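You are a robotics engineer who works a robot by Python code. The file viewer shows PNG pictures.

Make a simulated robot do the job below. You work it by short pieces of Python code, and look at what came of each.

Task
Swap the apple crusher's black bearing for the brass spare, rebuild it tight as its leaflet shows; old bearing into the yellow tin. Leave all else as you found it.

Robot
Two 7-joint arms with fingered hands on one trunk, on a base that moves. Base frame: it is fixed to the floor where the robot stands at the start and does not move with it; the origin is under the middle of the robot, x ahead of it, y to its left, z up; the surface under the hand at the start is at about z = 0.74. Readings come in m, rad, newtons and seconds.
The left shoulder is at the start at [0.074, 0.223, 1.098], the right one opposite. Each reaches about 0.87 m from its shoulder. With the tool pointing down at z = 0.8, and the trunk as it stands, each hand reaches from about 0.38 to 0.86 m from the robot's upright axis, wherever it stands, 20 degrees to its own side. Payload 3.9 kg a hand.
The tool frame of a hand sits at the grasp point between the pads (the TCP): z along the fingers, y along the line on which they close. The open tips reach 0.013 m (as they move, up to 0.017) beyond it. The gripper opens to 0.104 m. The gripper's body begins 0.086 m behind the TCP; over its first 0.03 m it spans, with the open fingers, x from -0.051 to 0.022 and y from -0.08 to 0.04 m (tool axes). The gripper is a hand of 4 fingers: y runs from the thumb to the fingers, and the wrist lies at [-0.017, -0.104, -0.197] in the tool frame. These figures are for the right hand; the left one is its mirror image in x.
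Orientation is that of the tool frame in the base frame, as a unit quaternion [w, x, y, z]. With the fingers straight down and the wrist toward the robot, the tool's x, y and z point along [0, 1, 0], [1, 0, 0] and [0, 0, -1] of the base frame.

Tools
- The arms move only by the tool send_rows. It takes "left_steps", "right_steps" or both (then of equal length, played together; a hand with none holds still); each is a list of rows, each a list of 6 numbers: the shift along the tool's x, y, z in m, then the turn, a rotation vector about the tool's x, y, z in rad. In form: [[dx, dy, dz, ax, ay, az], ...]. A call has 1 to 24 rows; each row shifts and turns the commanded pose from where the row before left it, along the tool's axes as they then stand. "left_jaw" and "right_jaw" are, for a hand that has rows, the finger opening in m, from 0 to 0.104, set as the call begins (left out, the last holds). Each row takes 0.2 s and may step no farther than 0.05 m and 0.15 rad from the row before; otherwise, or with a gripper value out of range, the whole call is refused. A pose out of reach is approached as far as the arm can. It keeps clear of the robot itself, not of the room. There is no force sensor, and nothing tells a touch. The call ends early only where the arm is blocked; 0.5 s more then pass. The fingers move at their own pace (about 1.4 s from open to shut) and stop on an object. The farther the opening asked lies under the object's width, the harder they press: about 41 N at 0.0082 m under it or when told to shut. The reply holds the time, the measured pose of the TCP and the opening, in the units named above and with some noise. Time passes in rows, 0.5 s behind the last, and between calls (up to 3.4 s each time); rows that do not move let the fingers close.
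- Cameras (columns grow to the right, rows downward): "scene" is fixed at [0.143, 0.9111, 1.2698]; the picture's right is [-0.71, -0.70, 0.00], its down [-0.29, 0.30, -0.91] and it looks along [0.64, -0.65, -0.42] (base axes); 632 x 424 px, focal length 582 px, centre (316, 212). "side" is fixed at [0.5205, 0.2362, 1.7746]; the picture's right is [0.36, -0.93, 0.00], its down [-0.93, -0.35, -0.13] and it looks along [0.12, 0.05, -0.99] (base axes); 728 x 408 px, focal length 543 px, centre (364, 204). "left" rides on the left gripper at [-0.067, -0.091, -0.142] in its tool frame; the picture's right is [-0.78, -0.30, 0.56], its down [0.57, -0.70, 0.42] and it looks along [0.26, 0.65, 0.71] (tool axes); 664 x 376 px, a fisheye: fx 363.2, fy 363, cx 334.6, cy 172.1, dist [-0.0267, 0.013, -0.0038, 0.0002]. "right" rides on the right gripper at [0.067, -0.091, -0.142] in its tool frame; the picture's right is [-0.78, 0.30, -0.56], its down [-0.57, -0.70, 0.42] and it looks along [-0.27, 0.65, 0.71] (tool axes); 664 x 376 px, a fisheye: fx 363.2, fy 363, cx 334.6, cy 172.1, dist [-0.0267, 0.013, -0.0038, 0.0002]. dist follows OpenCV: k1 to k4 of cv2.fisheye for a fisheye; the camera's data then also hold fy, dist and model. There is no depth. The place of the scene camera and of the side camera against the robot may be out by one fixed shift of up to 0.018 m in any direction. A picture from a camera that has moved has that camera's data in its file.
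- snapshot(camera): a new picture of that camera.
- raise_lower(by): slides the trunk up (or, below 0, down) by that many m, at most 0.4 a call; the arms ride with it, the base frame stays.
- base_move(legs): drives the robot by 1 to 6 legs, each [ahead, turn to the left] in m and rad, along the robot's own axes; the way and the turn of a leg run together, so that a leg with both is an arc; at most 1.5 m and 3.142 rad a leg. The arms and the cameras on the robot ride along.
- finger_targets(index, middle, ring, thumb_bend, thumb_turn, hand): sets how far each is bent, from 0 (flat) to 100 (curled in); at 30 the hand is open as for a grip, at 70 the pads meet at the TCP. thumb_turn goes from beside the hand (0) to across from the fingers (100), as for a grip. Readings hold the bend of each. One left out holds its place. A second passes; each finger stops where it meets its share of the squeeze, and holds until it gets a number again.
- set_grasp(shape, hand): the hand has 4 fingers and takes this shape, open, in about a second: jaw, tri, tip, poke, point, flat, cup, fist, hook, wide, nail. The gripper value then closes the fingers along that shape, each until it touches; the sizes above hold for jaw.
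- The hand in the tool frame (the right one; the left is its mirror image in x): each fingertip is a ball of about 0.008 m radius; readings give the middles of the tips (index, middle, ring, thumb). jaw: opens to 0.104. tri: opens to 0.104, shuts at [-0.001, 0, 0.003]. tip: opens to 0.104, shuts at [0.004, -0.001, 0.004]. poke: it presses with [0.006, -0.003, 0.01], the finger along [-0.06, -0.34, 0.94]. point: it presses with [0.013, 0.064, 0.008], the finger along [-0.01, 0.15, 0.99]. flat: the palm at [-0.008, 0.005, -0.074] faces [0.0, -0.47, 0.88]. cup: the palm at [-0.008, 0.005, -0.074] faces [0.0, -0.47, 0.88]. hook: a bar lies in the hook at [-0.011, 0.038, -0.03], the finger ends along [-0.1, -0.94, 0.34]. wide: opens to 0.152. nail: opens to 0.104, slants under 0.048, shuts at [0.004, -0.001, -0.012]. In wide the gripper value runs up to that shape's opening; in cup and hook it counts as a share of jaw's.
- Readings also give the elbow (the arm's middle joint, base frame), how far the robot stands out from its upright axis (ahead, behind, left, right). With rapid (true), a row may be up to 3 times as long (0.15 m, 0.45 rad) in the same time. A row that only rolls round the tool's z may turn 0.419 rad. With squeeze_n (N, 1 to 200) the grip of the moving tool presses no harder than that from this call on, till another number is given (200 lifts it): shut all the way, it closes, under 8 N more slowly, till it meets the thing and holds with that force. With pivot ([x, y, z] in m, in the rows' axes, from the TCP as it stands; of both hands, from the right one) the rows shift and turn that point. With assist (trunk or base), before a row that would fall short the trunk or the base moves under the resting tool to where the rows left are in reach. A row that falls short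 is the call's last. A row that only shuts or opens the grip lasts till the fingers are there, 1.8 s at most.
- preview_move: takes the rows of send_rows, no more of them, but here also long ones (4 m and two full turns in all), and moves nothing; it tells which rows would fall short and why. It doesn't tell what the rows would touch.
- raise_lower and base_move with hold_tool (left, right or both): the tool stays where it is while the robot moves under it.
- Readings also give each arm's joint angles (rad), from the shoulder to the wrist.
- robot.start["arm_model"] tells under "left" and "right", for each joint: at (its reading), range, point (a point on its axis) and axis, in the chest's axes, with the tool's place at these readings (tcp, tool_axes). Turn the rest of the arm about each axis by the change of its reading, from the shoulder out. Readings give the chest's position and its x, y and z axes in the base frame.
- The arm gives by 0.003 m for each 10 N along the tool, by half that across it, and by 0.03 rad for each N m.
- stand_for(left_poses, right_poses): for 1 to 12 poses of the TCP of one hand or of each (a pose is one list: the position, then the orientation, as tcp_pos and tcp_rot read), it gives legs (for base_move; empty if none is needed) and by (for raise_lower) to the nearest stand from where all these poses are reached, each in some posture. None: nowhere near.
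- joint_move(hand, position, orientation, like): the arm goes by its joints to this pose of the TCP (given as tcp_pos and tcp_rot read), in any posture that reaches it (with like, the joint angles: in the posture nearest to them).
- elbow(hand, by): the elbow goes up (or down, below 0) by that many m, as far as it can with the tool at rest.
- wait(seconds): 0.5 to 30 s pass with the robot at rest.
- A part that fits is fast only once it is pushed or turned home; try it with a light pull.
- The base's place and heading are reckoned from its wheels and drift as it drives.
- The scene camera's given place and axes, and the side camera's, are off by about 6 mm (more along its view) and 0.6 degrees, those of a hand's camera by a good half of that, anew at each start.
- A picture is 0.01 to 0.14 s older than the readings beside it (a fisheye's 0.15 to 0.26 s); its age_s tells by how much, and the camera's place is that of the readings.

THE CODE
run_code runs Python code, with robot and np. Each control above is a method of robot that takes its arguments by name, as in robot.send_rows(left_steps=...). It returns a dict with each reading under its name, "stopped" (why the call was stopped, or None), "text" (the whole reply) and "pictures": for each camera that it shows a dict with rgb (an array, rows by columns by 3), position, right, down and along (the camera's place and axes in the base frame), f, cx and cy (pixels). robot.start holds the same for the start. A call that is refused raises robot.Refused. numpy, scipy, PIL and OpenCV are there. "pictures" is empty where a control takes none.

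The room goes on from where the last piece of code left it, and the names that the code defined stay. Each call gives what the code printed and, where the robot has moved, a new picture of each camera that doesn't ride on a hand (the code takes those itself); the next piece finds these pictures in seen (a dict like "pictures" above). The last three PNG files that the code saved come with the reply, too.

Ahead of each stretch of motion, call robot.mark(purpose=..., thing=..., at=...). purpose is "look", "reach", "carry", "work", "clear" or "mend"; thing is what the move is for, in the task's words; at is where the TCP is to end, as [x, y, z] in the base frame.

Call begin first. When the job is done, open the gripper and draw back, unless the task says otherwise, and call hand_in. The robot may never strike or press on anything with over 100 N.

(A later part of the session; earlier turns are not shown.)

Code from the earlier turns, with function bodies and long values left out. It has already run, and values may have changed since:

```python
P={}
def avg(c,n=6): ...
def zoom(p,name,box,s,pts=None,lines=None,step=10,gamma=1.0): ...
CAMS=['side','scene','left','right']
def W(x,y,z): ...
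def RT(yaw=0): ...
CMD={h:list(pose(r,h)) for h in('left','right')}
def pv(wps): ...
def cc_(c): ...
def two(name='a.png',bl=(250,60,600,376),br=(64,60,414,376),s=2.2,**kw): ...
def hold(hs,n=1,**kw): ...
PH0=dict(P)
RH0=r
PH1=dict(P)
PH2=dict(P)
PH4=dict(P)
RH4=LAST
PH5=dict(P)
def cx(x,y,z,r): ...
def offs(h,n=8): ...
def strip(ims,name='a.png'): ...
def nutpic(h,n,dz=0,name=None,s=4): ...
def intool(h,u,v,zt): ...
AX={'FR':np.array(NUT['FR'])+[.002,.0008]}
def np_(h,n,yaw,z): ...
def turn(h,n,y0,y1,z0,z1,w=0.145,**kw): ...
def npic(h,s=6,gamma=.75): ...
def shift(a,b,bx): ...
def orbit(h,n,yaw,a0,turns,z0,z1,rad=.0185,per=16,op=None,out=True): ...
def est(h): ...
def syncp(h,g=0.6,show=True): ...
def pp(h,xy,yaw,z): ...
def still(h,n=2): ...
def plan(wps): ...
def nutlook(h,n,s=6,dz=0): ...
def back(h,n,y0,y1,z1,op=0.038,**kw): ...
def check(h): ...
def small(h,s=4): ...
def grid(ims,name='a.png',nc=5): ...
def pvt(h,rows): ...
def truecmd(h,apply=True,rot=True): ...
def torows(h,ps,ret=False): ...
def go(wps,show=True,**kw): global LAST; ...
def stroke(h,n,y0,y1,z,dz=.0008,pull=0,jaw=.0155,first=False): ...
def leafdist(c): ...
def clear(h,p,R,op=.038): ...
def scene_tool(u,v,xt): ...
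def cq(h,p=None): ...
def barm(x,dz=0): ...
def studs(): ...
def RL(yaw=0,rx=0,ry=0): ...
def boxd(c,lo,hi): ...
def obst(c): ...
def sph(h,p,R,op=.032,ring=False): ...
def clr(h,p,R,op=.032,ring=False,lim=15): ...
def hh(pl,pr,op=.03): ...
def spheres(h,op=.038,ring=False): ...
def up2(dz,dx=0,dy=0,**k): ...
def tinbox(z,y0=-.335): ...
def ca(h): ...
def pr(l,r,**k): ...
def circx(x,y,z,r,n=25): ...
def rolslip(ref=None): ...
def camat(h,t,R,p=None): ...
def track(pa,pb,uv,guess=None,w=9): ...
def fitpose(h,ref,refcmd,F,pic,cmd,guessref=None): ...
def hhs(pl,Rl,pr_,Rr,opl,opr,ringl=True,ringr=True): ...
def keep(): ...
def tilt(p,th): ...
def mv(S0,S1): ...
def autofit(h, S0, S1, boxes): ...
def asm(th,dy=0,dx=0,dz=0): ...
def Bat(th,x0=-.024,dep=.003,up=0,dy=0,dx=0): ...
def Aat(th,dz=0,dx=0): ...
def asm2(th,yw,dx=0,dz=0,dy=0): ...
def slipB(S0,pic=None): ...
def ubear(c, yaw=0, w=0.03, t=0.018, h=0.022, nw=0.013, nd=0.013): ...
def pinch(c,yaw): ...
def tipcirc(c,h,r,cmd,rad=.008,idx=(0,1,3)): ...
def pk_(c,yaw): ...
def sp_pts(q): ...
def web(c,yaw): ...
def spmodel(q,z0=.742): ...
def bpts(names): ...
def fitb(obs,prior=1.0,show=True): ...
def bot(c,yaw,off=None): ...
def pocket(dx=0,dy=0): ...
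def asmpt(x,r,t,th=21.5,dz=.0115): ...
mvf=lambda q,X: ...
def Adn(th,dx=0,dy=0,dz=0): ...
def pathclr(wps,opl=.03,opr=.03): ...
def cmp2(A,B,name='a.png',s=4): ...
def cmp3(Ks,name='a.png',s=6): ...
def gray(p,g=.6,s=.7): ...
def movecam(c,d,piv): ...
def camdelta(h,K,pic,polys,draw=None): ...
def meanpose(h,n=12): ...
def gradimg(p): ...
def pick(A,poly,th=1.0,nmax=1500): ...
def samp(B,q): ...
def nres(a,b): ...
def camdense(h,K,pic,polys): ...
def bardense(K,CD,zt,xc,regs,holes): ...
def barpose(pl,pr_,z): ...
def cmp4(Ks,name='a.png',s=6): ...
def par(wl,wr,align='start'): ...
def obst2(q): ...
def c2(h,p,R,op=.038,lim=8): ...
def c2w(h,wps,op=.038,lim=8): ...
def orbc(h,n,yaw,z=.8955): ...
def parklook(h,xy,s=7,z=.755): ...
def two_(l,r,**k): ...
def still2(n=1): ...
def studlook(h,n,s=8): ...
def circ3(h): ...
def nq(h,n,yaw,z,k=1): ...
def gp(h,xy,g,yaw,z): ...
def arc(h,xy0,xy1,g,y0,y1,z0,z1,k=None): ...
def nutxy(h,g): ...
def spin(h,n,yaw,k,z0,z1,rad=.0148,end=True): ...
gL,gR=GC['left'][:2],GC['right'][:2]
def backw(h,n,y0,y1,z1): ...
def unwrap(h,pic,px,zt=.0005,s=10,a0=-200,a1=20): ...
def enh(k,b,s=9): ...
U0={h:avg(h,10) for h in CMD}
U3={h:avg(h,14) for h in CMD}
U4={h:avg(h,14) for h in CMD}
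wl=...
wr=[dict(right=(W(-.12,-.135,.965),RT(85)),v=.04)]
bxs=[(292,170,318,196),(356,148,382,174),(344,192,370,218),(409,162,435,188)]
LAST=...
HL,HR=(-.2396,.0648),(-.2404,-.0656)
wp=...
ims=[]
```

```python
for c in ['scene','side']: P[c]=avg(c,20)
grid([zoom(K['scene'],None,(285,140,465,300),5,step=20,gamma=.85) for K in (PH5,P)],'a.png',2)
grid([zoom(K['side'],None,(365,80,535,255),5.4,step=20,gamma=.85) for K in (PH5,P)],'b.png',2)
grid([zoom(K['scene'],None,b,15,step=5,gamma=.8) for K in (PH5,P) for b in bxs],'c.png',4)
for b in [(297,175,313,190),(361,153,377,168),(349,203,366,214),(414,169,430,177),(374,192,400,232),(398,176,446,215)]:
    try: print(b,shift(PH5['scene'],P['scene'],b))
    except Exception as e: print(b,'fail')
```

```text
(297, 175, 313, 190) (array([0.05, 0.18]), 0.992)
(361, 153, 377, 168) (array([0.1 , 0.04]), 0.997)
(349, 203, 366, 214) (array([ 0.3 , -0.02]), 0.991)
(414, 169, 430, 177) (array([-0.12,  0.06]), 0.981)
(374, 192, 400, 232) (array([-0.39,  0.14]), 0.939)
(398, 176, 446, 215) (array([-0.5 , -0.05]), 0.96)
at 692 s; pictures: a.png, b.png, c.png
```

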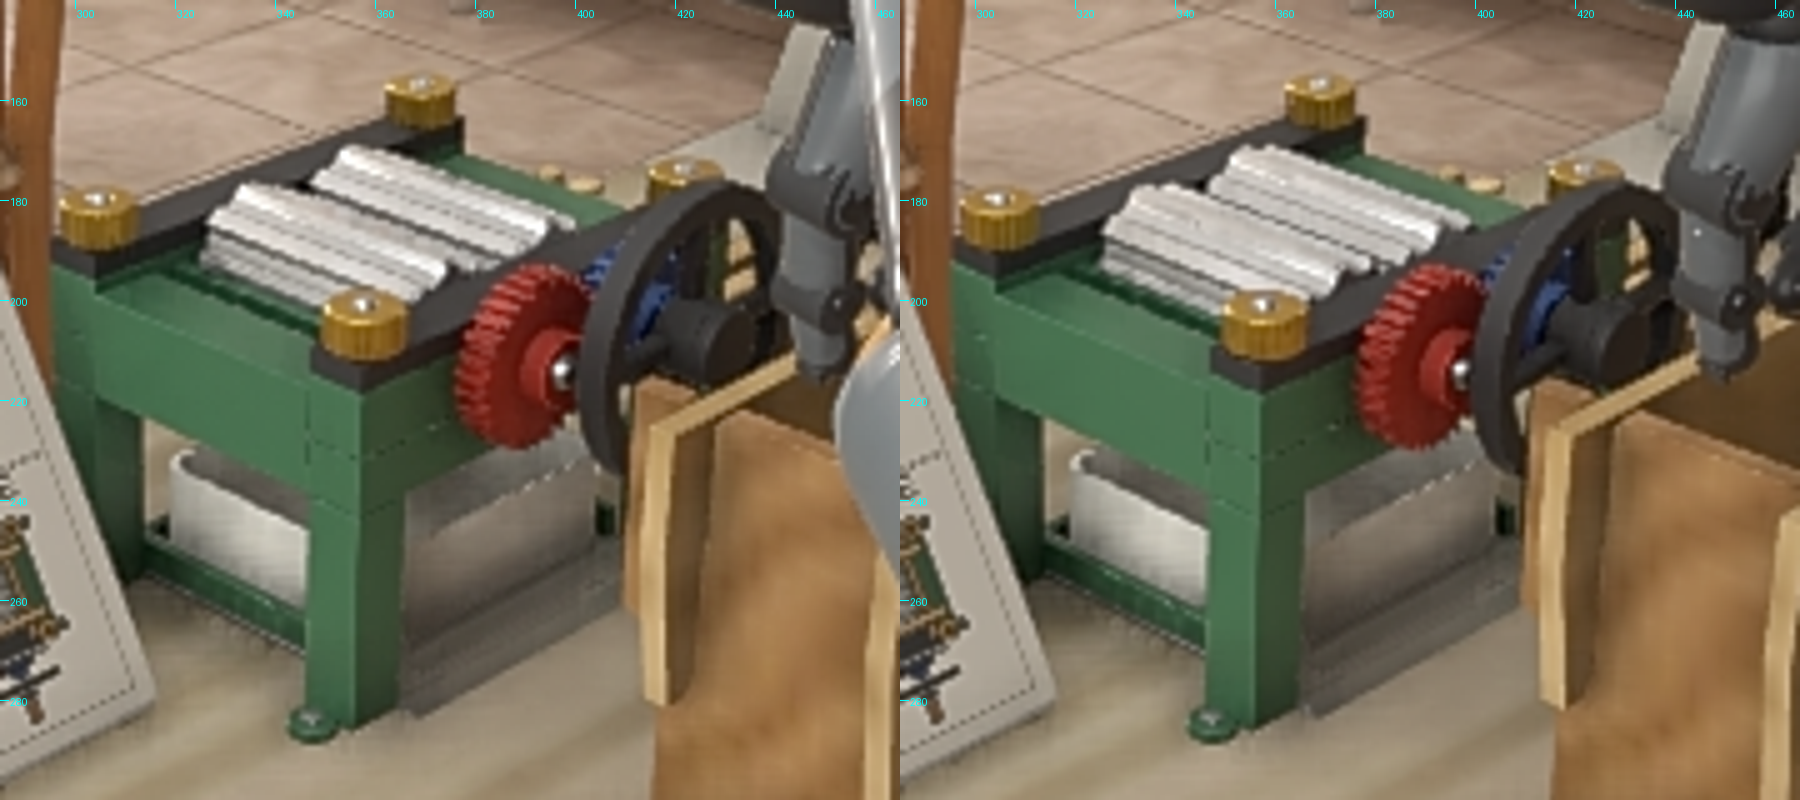

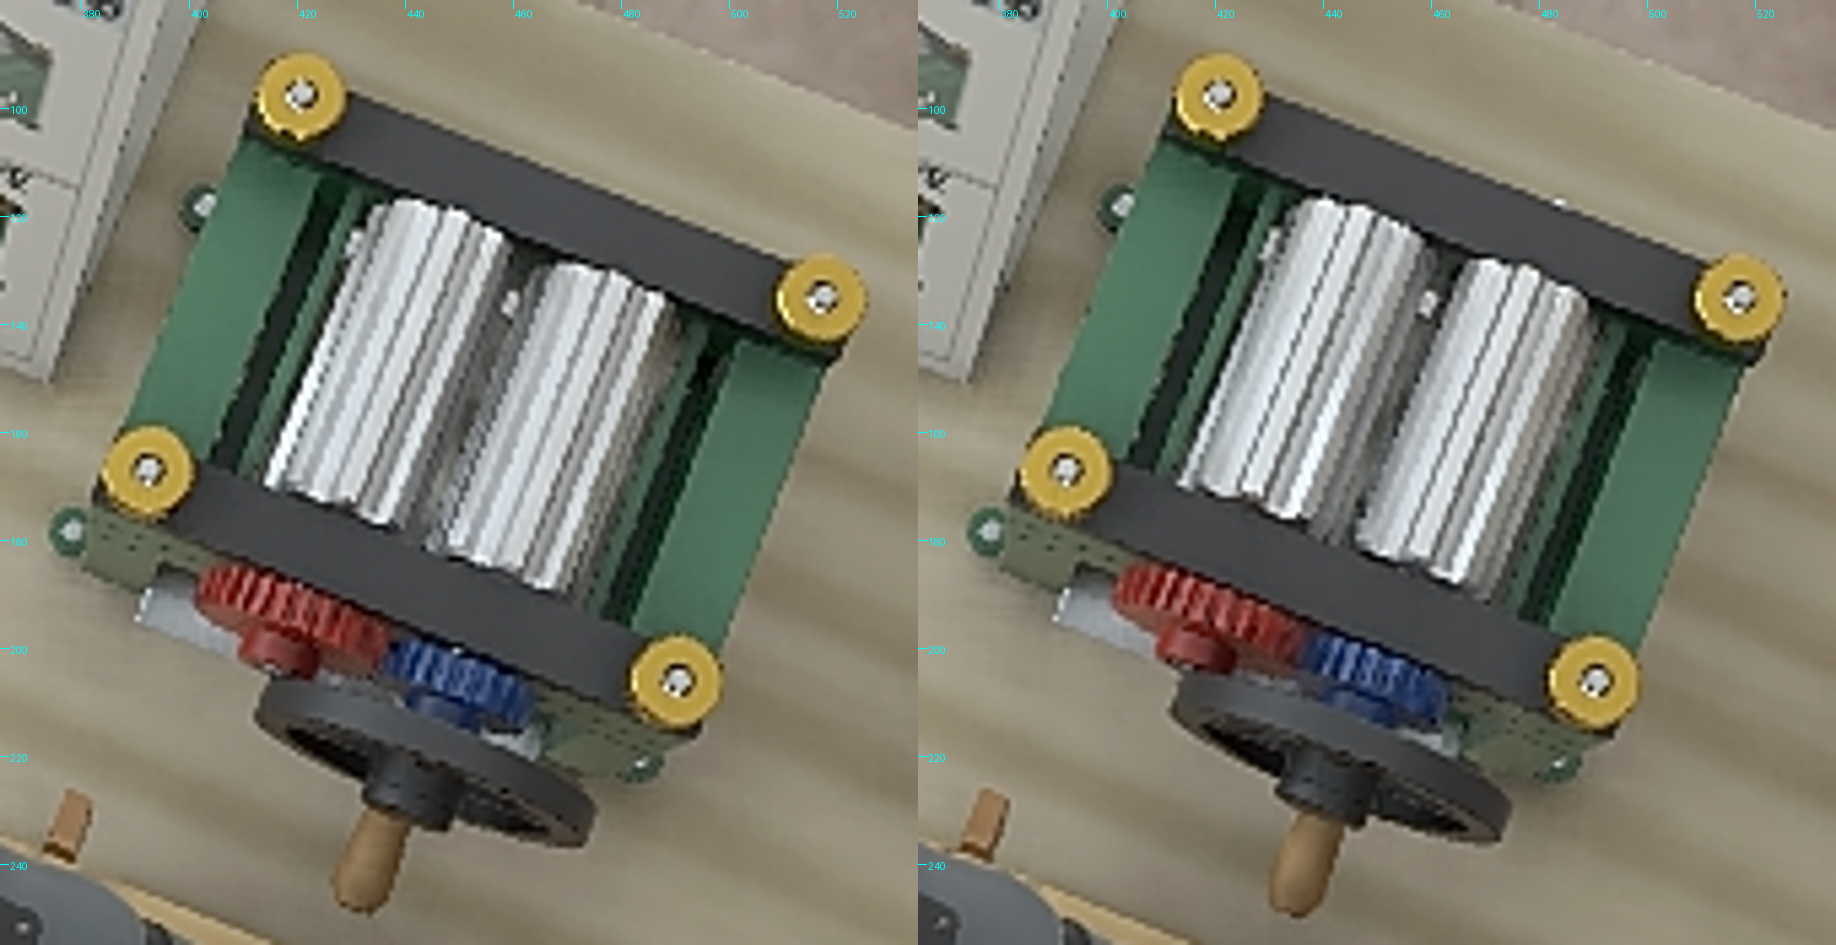

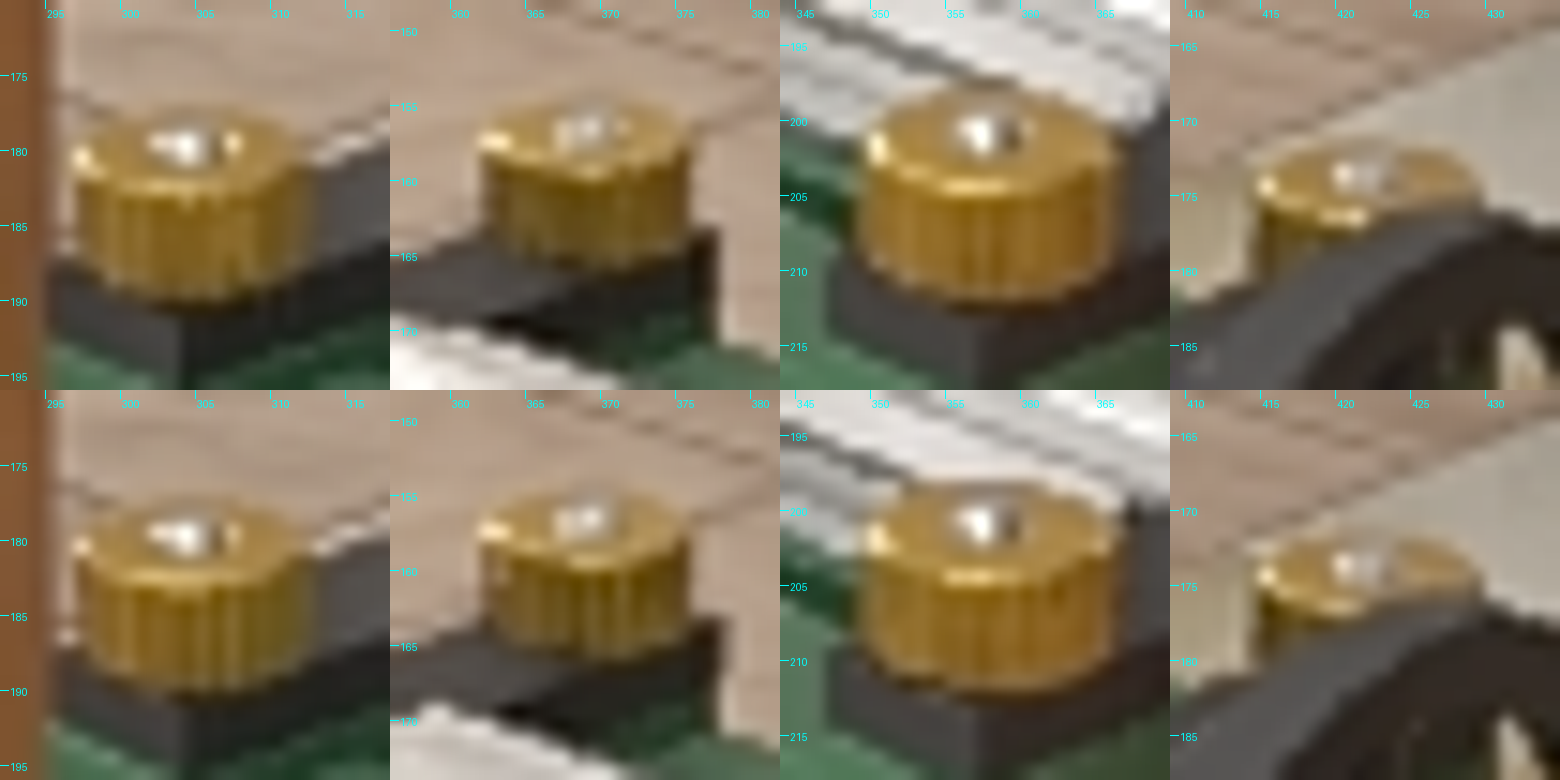

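```python
go([two_((W(*HL,.90),None),(W(*HR,.90),None),v=.022),two_((W(*HL,.877),None),(W(*HR,.8768),None),v=.012),still2(1)],show=False)
hold(['left','right'],left_jaw=0.0,right_jaw=0.0,squeeze_n=30)
for c in('left','right'): P[c]=avg(c,6)
HB1=keep()
print(np.round(np.array(LAST['left_fingertips'])*1000,1).tolist(),np.round(np.array(LAST['right_fingertips'])*1000,1).tolist())
for nm,r in (('RH0',RH0),('RH4',RH4)): print(nm,np.round(np.array(r['left_fingertips'])*1000,1).tolist(),np.round(np.array(r['right_fingertips'])*1000,1).tolist())
def over(A,B,name,s=2.5,bl=(250,0,614,376),br=(50,0,414,376)):
    ims=[]
    for h in ('left','right'):
        a=gray(A[h]); b=gray(B[h]); ims.append(zoom(dict(rgb=np.dstack([a,b,b]).astype(np.uint8)),None,bl if h=='left' else br,s,step=20))
    strip(ims,name)
over(PH4,P,'a.png')
```

```text
t=695.9 left L=[-0.2387  0.0651  0.8773] yaw=-90.1 err(mm,L)=[1.  0.3 0.3] rot(deg)=[-0.1  0.2 -0.2] op=0.0039 bend=[69.0, 69.0, 69.0, 68.0, 100.0] q=[ 0.87  1.26 -1.58  2.36  1.07 -0.52 -0.24]
t=695.9 right L=[-0.2407 -0.0654  0.8763] yaw=89.9 err(mm,L)=[-0.3  0.2 -0.5] rot(deg)=[ 0.1 -0.  -0.2] op=0.0026 bend=[70.0, 70.0, 70.0, 67.0, 100.0] q=[ 1.08  1.19 -1.79  2.34  0.99 -0.43 -0.09]
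[[-8.5, 10.0, 3.4], [11.0, 9.9, 3.6], [30.6, 9.1, -0.3], [0.0, -9.2, 1.4]] [[6.8, 6.7, 3.9], [-10.8, 7.7, 4.5], [-30.0, 7.3, 0.3], [-0.8, -11.7, 1.9]]
RH0 [[-7.4, 9.0, 4.0], [11.7, 8.5, 4.4], [30.1, 9.5, 0.7], [0.4, -11.9, 4.0]] [[7.1, 8.0, 3.8], [-11.4, 8.4, 4.1], [-29.8, 8.5, 0.1], [0.0, -13.1, 2.8]]
RH4 [[-7.7, 8.4, 4.0], [10.9, 8.5, 4.5], [29.0, 7.5, 0.1], [-0.5, -11.0, 2.4]] [[6.2, 6.8, 2.7], [-11.4, 6.9, 3.7], [-29.9, 8.0, 0.1], [-0.8, -11.7, 3.4]]
at 696 s; pictures: scene, side, a.png
```

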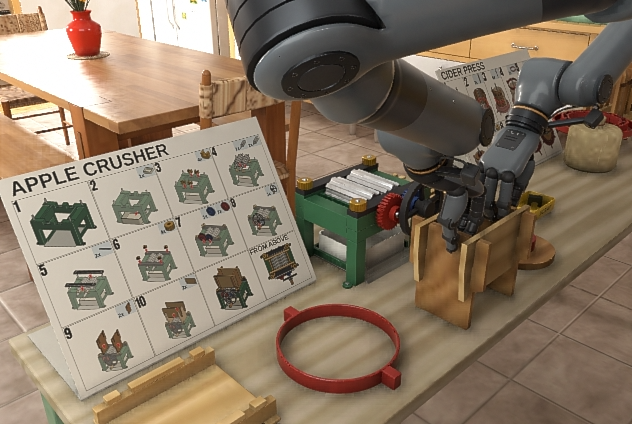

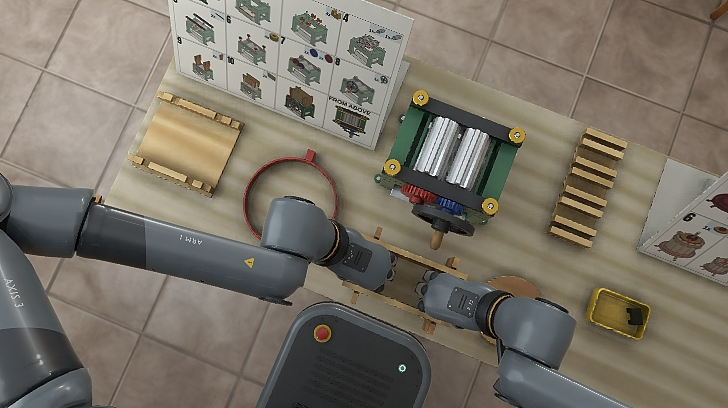

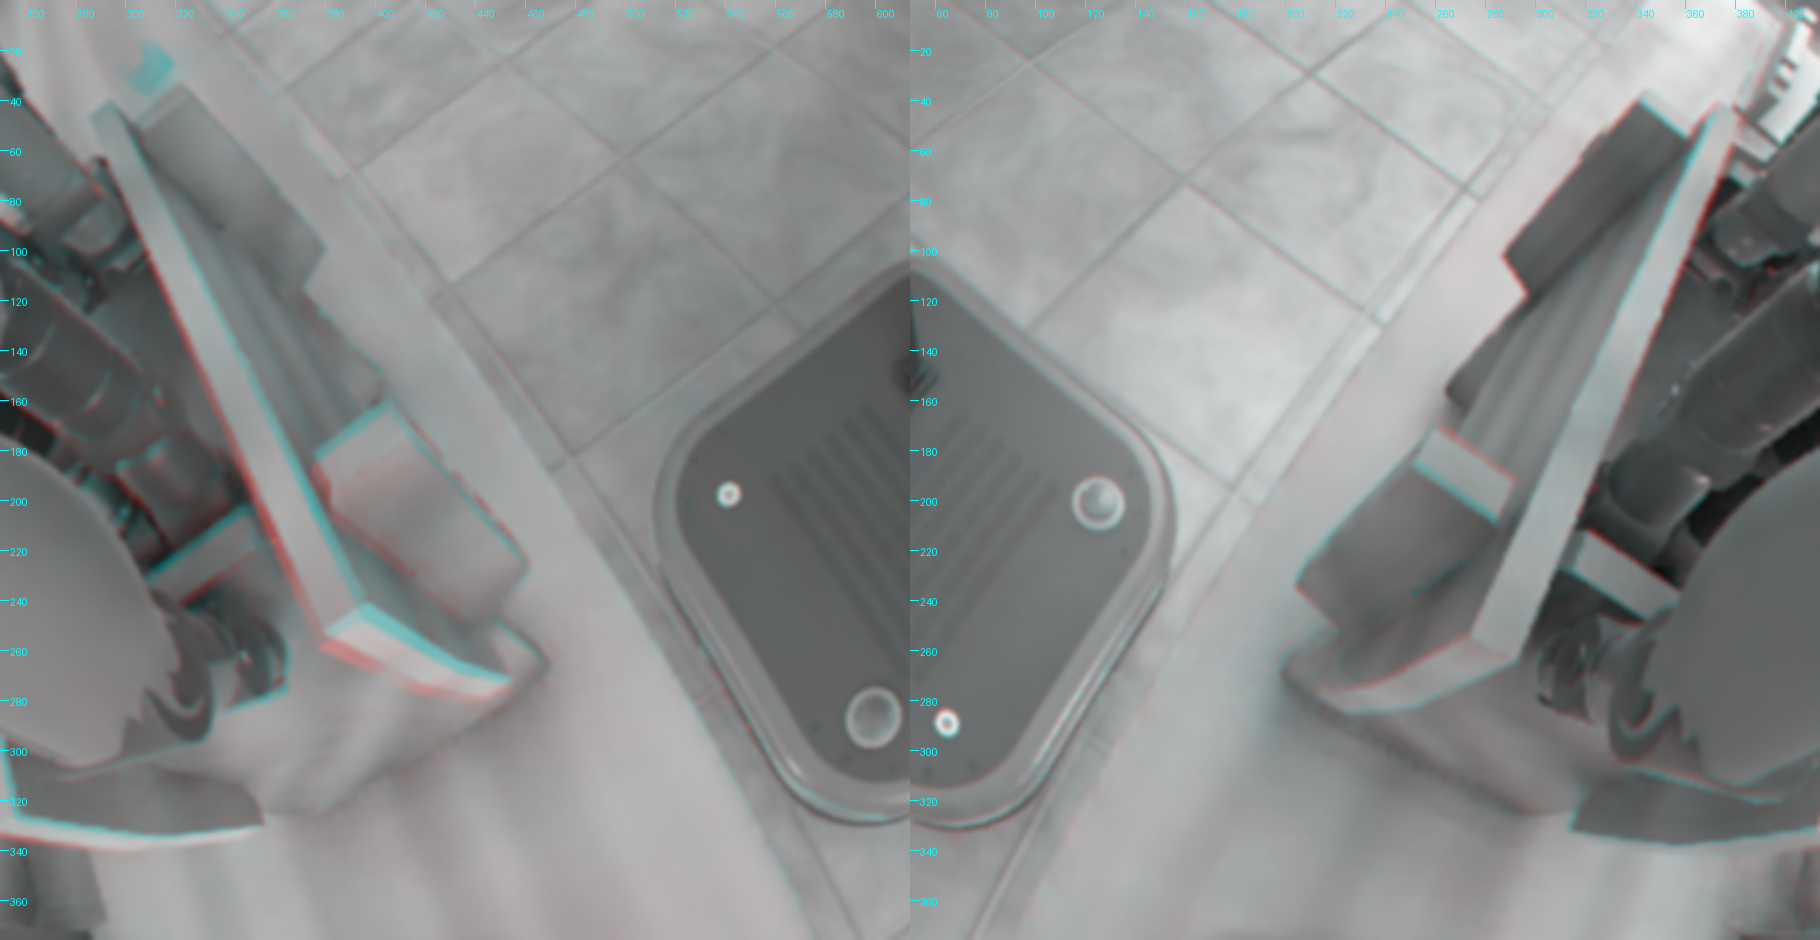

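```python
SL,SR=np.array([-.0116,.0650,.972]),np.array([-.0124,-.0656,.9718])
def hb(d,dl=(0,0,0),dr=(0,0,0),**k): return two_((W(*(SL+d+np.array(dl))),RT(-90)),(W(*(SR+d+np.array(dr))),RT(90)),**k)
robot.mark(purpose='carry',thing='hopper',at=W(*SR).tolist())
wp=[hb([-.228,0,-.08],v=.008),hb([-.228,0,.01],v=.024),hb([-.185,0,.07],v=.026),hb([-.10,0,.092],v=.028),hb([-.02,0,.095],v=.027),hb([0,0,.094],v=.012),still2(2)]
pv(wp); go(wp); truecmd('left'); truecmd('right')
for c in CAMS: P[c]=avg(c,8)
HB2=keep()
over(PH2,P,'a.png',bl=(300,0,664,376),br=(0,0,364,376))
grid([zoom(K['scene'],None,(285,120,455,240),5.5,step=20,gamma=.85) for K in (PH2,P)],'b.png',2)
strip([zoom(P[h],None,(300,0,664,376) if h=='left' else (0,0,364,376),2.5,step=20,gamma=.75) for h in ('left','right')],'c.png')
```

```text
20 every row is in reach
left fingertips at the last pose, as now bent (base frame): [[0.742, 0.244, 1.062], [0.761, 0.244, 1.062], [0.78, 0.245, 1.066], [0.751, 0.263, 1.064]]
right fingertips at the last pose, as now bent (base frame): [[0.74, 0.13, 1.062], [0.758, 0.131, 1.062], [0.777, 0.131, 1.066], [0.748, 0.111, 1.064]]
t=702.1 left L=[-0.0119  0.065   1.0662] yaw=-90.1 err(mm,L)=[-0.3 -0.   0.2] rot(deg)=[-0.1  0.  -0.1] op=0.0035 bend=[70.0, 69.0, 70.0, 69.0, 100.0] q=[ 0.74  0.5  -0.34  1.72  1.32 -1.68 -0.69]
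t=702.1 right L=[-0.0124 -0.0647  1.0653] yaw=90.0 err(mm,L)=[ 0.   1.  -0.5] rot(deg)=[ 0.1 -0.  -0. ] op=0.0024 bend=[70.0, 70.0, 70.0, 67.0, 100.0] q=[ 0.85  0.63 -0.53  1.7   1.46 -1.52 -0.65]
truecmd left [-0.  -0.1 -0.2] [-0.02  0.   -0.03]
truecmd right [-0.1 -0.6  0.3] [ 0.    0.   -0.02]
at 702 s; pictures: scene, side, a.png, b.png, c.png
```

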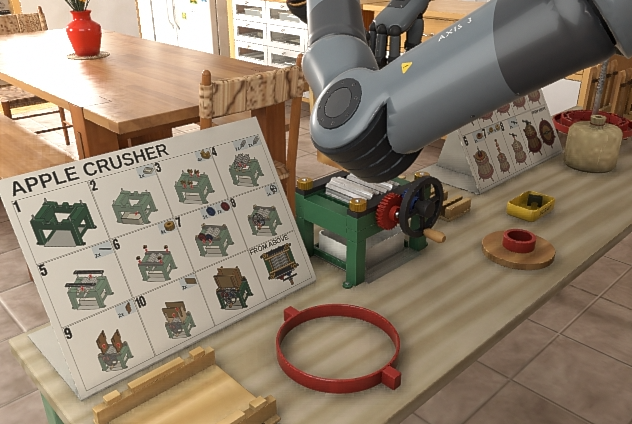

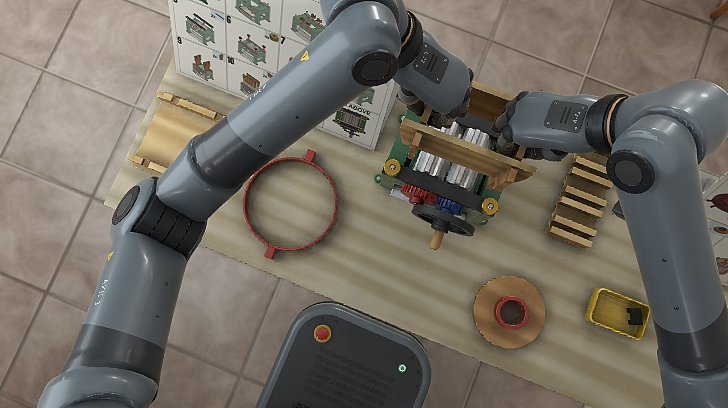

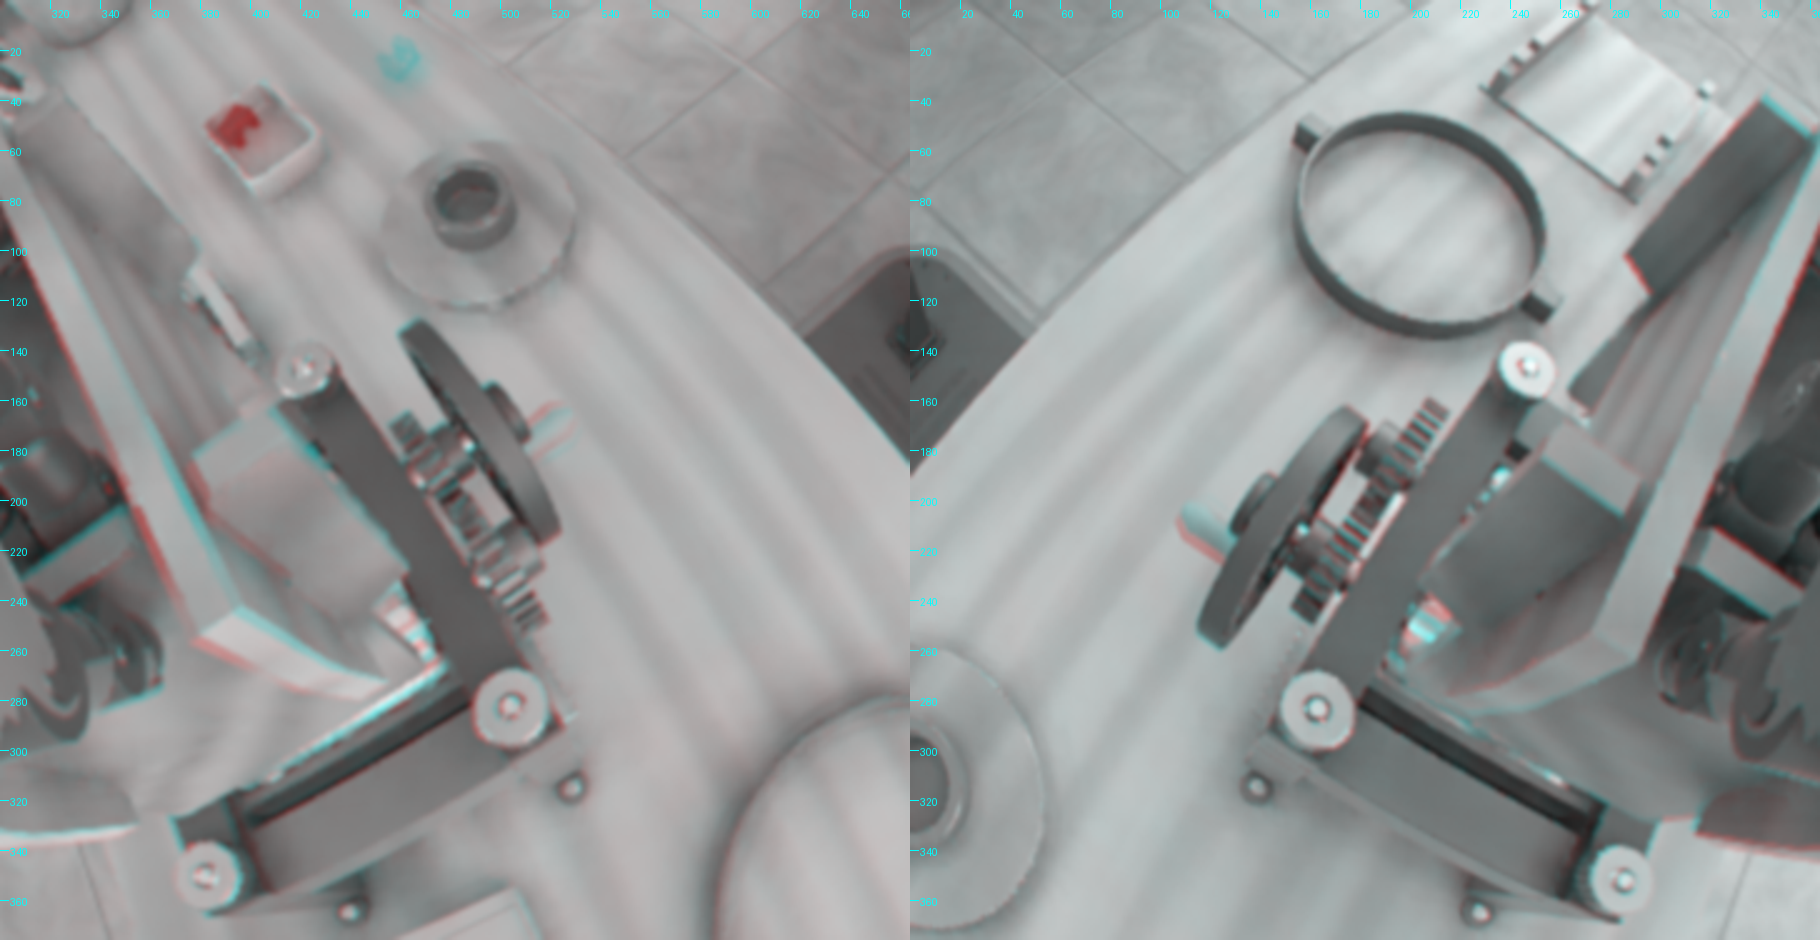

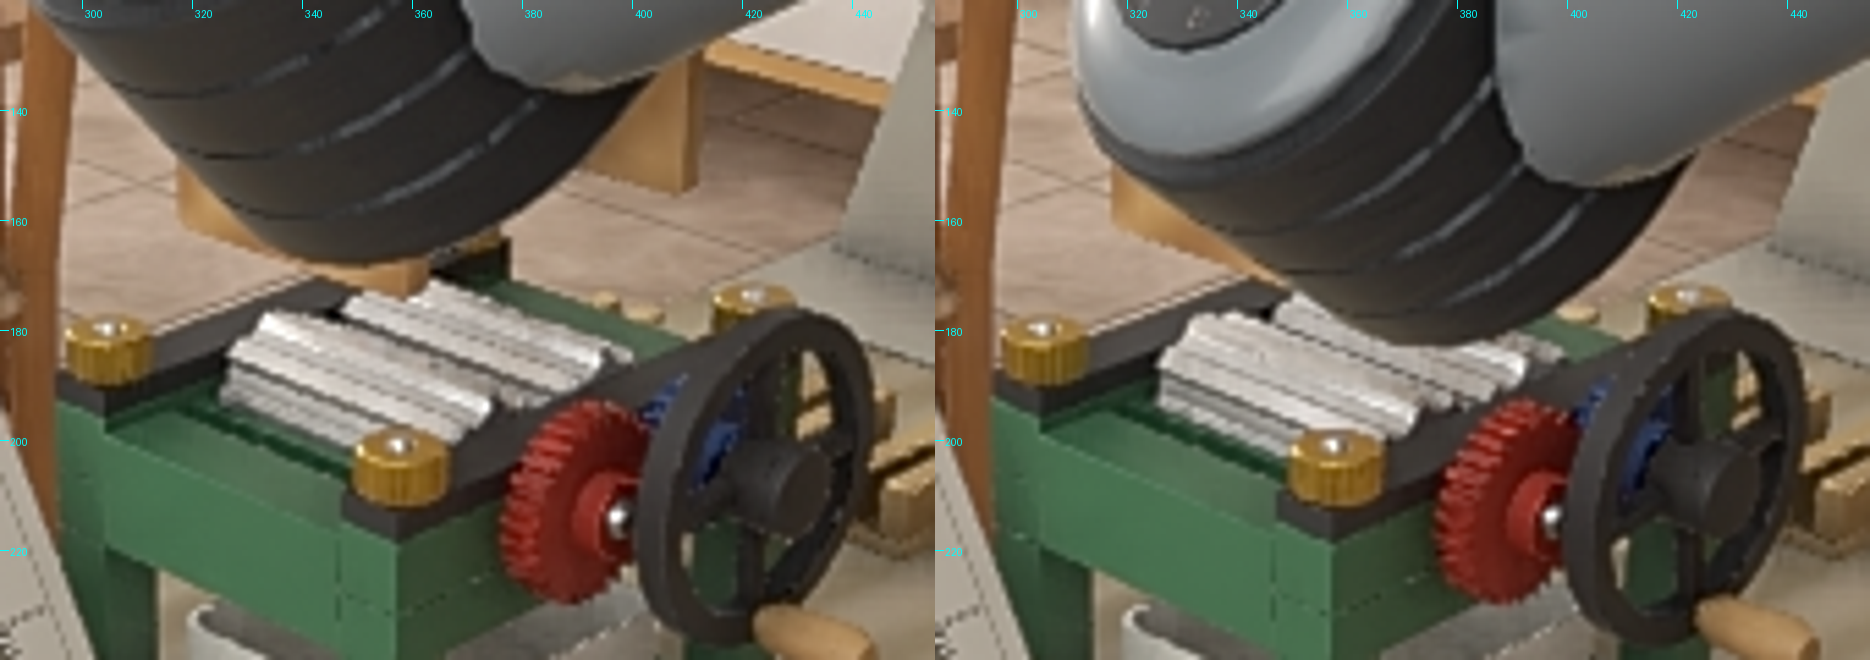

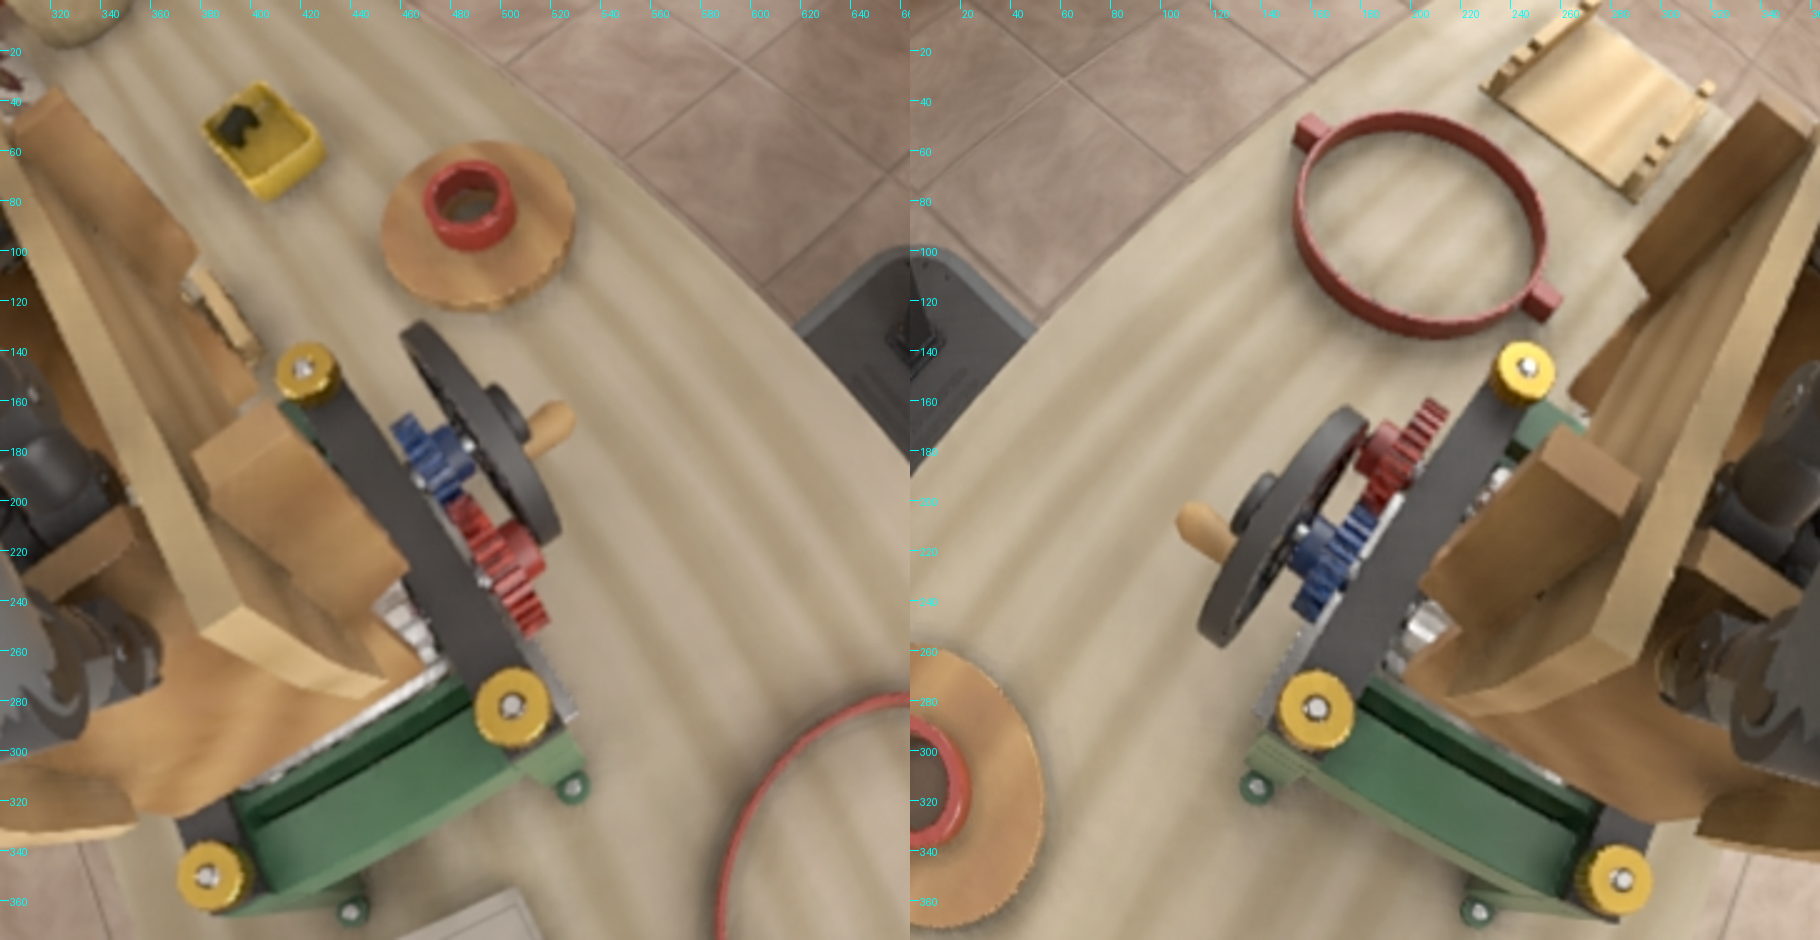

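```python
def edgeoff(A,B,p0,p1,n=12,w=5):
    a=gray(A,1,.6); b=gray(B,1,.6); p0=np.array(p0,float); p1=np.array(p1,float); t=(p1-p0)/np.linalg.norm(p1-p0); nn=np.array([-t[1],t[0]]); s=np.arange(-w,w+.01,.1); out=[]
    return nn
grid([zoom(K['left'],None,(350,250,530,370),5,step=10,gamma=.75) for K in (PH2,P)]+[zoom(K['right'],None,(140,250,320,370),5,step=10,gamma=.75) for K in (PH2,P)],'a.png',2)
for h,bs in (('left',dict(nutF=(486,264,522,302),nutB=(368,336,398,366),cornerB=(356,314,378,334),top=(372,236,412,272))),('right',dict(nutF=(146,266,180,300),nutB=(270,338,300,368),cornerB=(290,318,312,336),top=(266,240,296,272)))):
    for k,b in bs.items():
        try: print(h,k,shift(PH2[h],P[h],b))
        except Exception as e: print(h,k,'fail')
print('PH1 vs PH2 hopper in the hand:')
for h,b in (('left',(372,236,412,272)),('right',(266,240,296,272))): print(h,[shift(PH2[h],K[h],b)[0] for K in (PH0,PH1,P)])
```

```text
left nutF (array([ 1.66, -0.6 ]), 0.988)
left nutB (array([2.28, 0.25]), 0.992)
left cornerB (array([2.34, 0.14]), 0.982)
left top (array([ 3.15, -3.53]), 0.989)
right nutF (array([-0.72, -0.58]), 0.984)
right nutB (array([-1.18, -0.7 ]), 0.993)
right cornerB (array([-2.24,  2.01]), 0.993)
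right top (array([-1.35,  2.  ]), 0.991)
PH1 vs PH2 hopper in the hand:
left [array([2.2 , 2.32]), array([-0.94, -0.17]), array([ 3.15, -3.53])]
right [array([-1.93,  0.22]), array([ 0.23, -0.33]), array([-1.35,  2.  ])]
at 702 s; pictures: a.png
```

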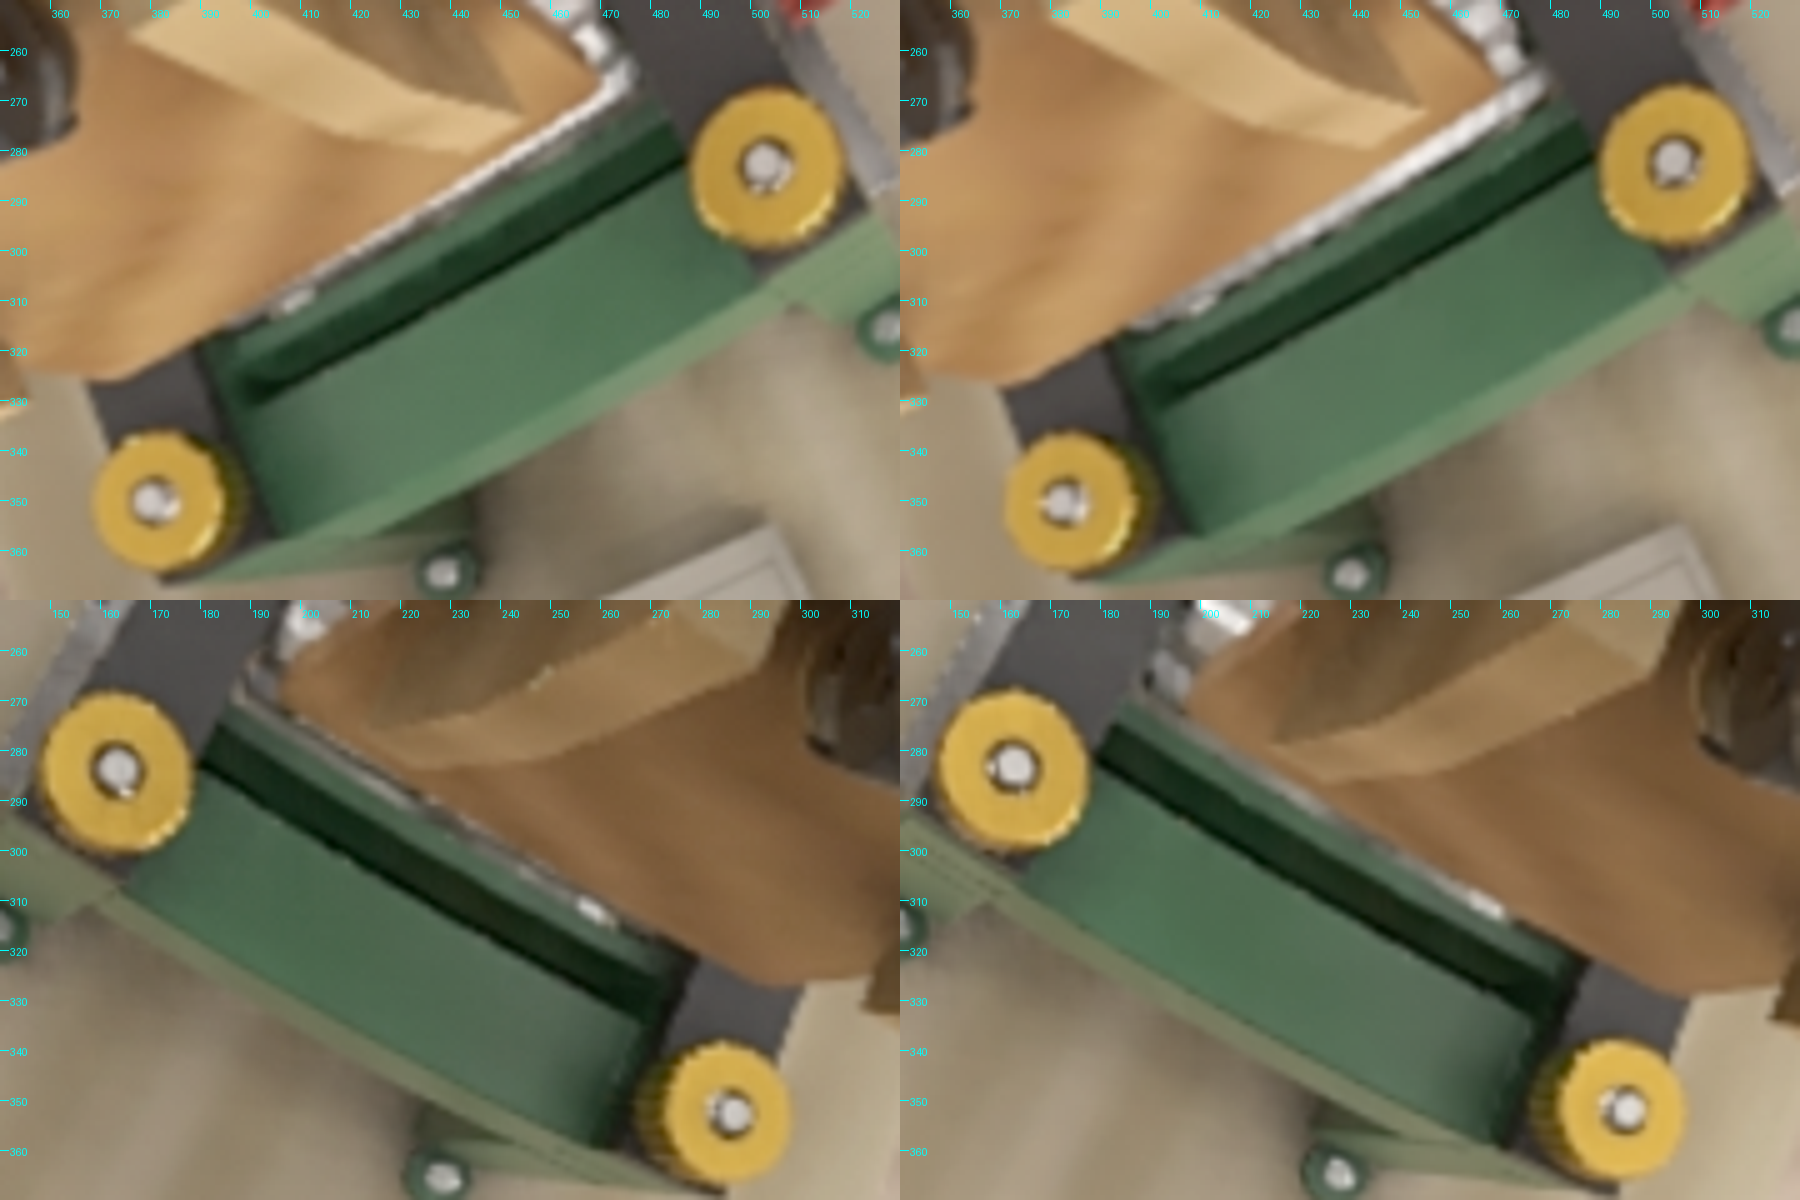

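```python
DL,DR=(0,.0010,0),(0,.0018,0)
go([hb([0,0,.075],DL,DR,v=.012),hb([0,0,.04],DL,DR,v=.009),still2(2)])
for c in CAMS: P[c]=avg(c,8)
HB3=keep()
grid([zoom(K['left'],None,(350,250,560,376),4.4,step=10,gamma=.7) for K in (PH1,P)]+[zoom(K['right'],None,(110,250,320,376),4.4,step=10,gamma=.7) for K in (PH1,P)],'a.png',2)
grid([zoom(K['scene'],None,(285,150,385,230),9,step=10,gamma=.75) for K in (PH1,P)],'b.png',2)
```

```text
t=703.9 left L=[-0.0107  0.0668  1.0133] yaw=-90.1 err(mm,L)=[0.8 0.8 1.3] rot(deg)=[ 0.   0.  -0.1] op=0.0035 bend=[70.0, 69.0, 70.0, 69.0, 100.0] q=[ 0.67  0.49 -0.38  1.68  1.27 -1.6  -0.77]
t=703.9 right L=[-0.012  -0.0623  1.0122] yaw=90.0 err(mm,L)=[0.3 1.4 0.4] rot(deg)=[ 0.  0. -0.] op=0.0024 bend=[70.0, 70.0, 70.0, 67.0, 100.0] q=[ 0.78  0.6  -0.58  1.66  1.4  -1.44 -0.72]
at 704 s; pictures: scene, side, a.png, b.png
```

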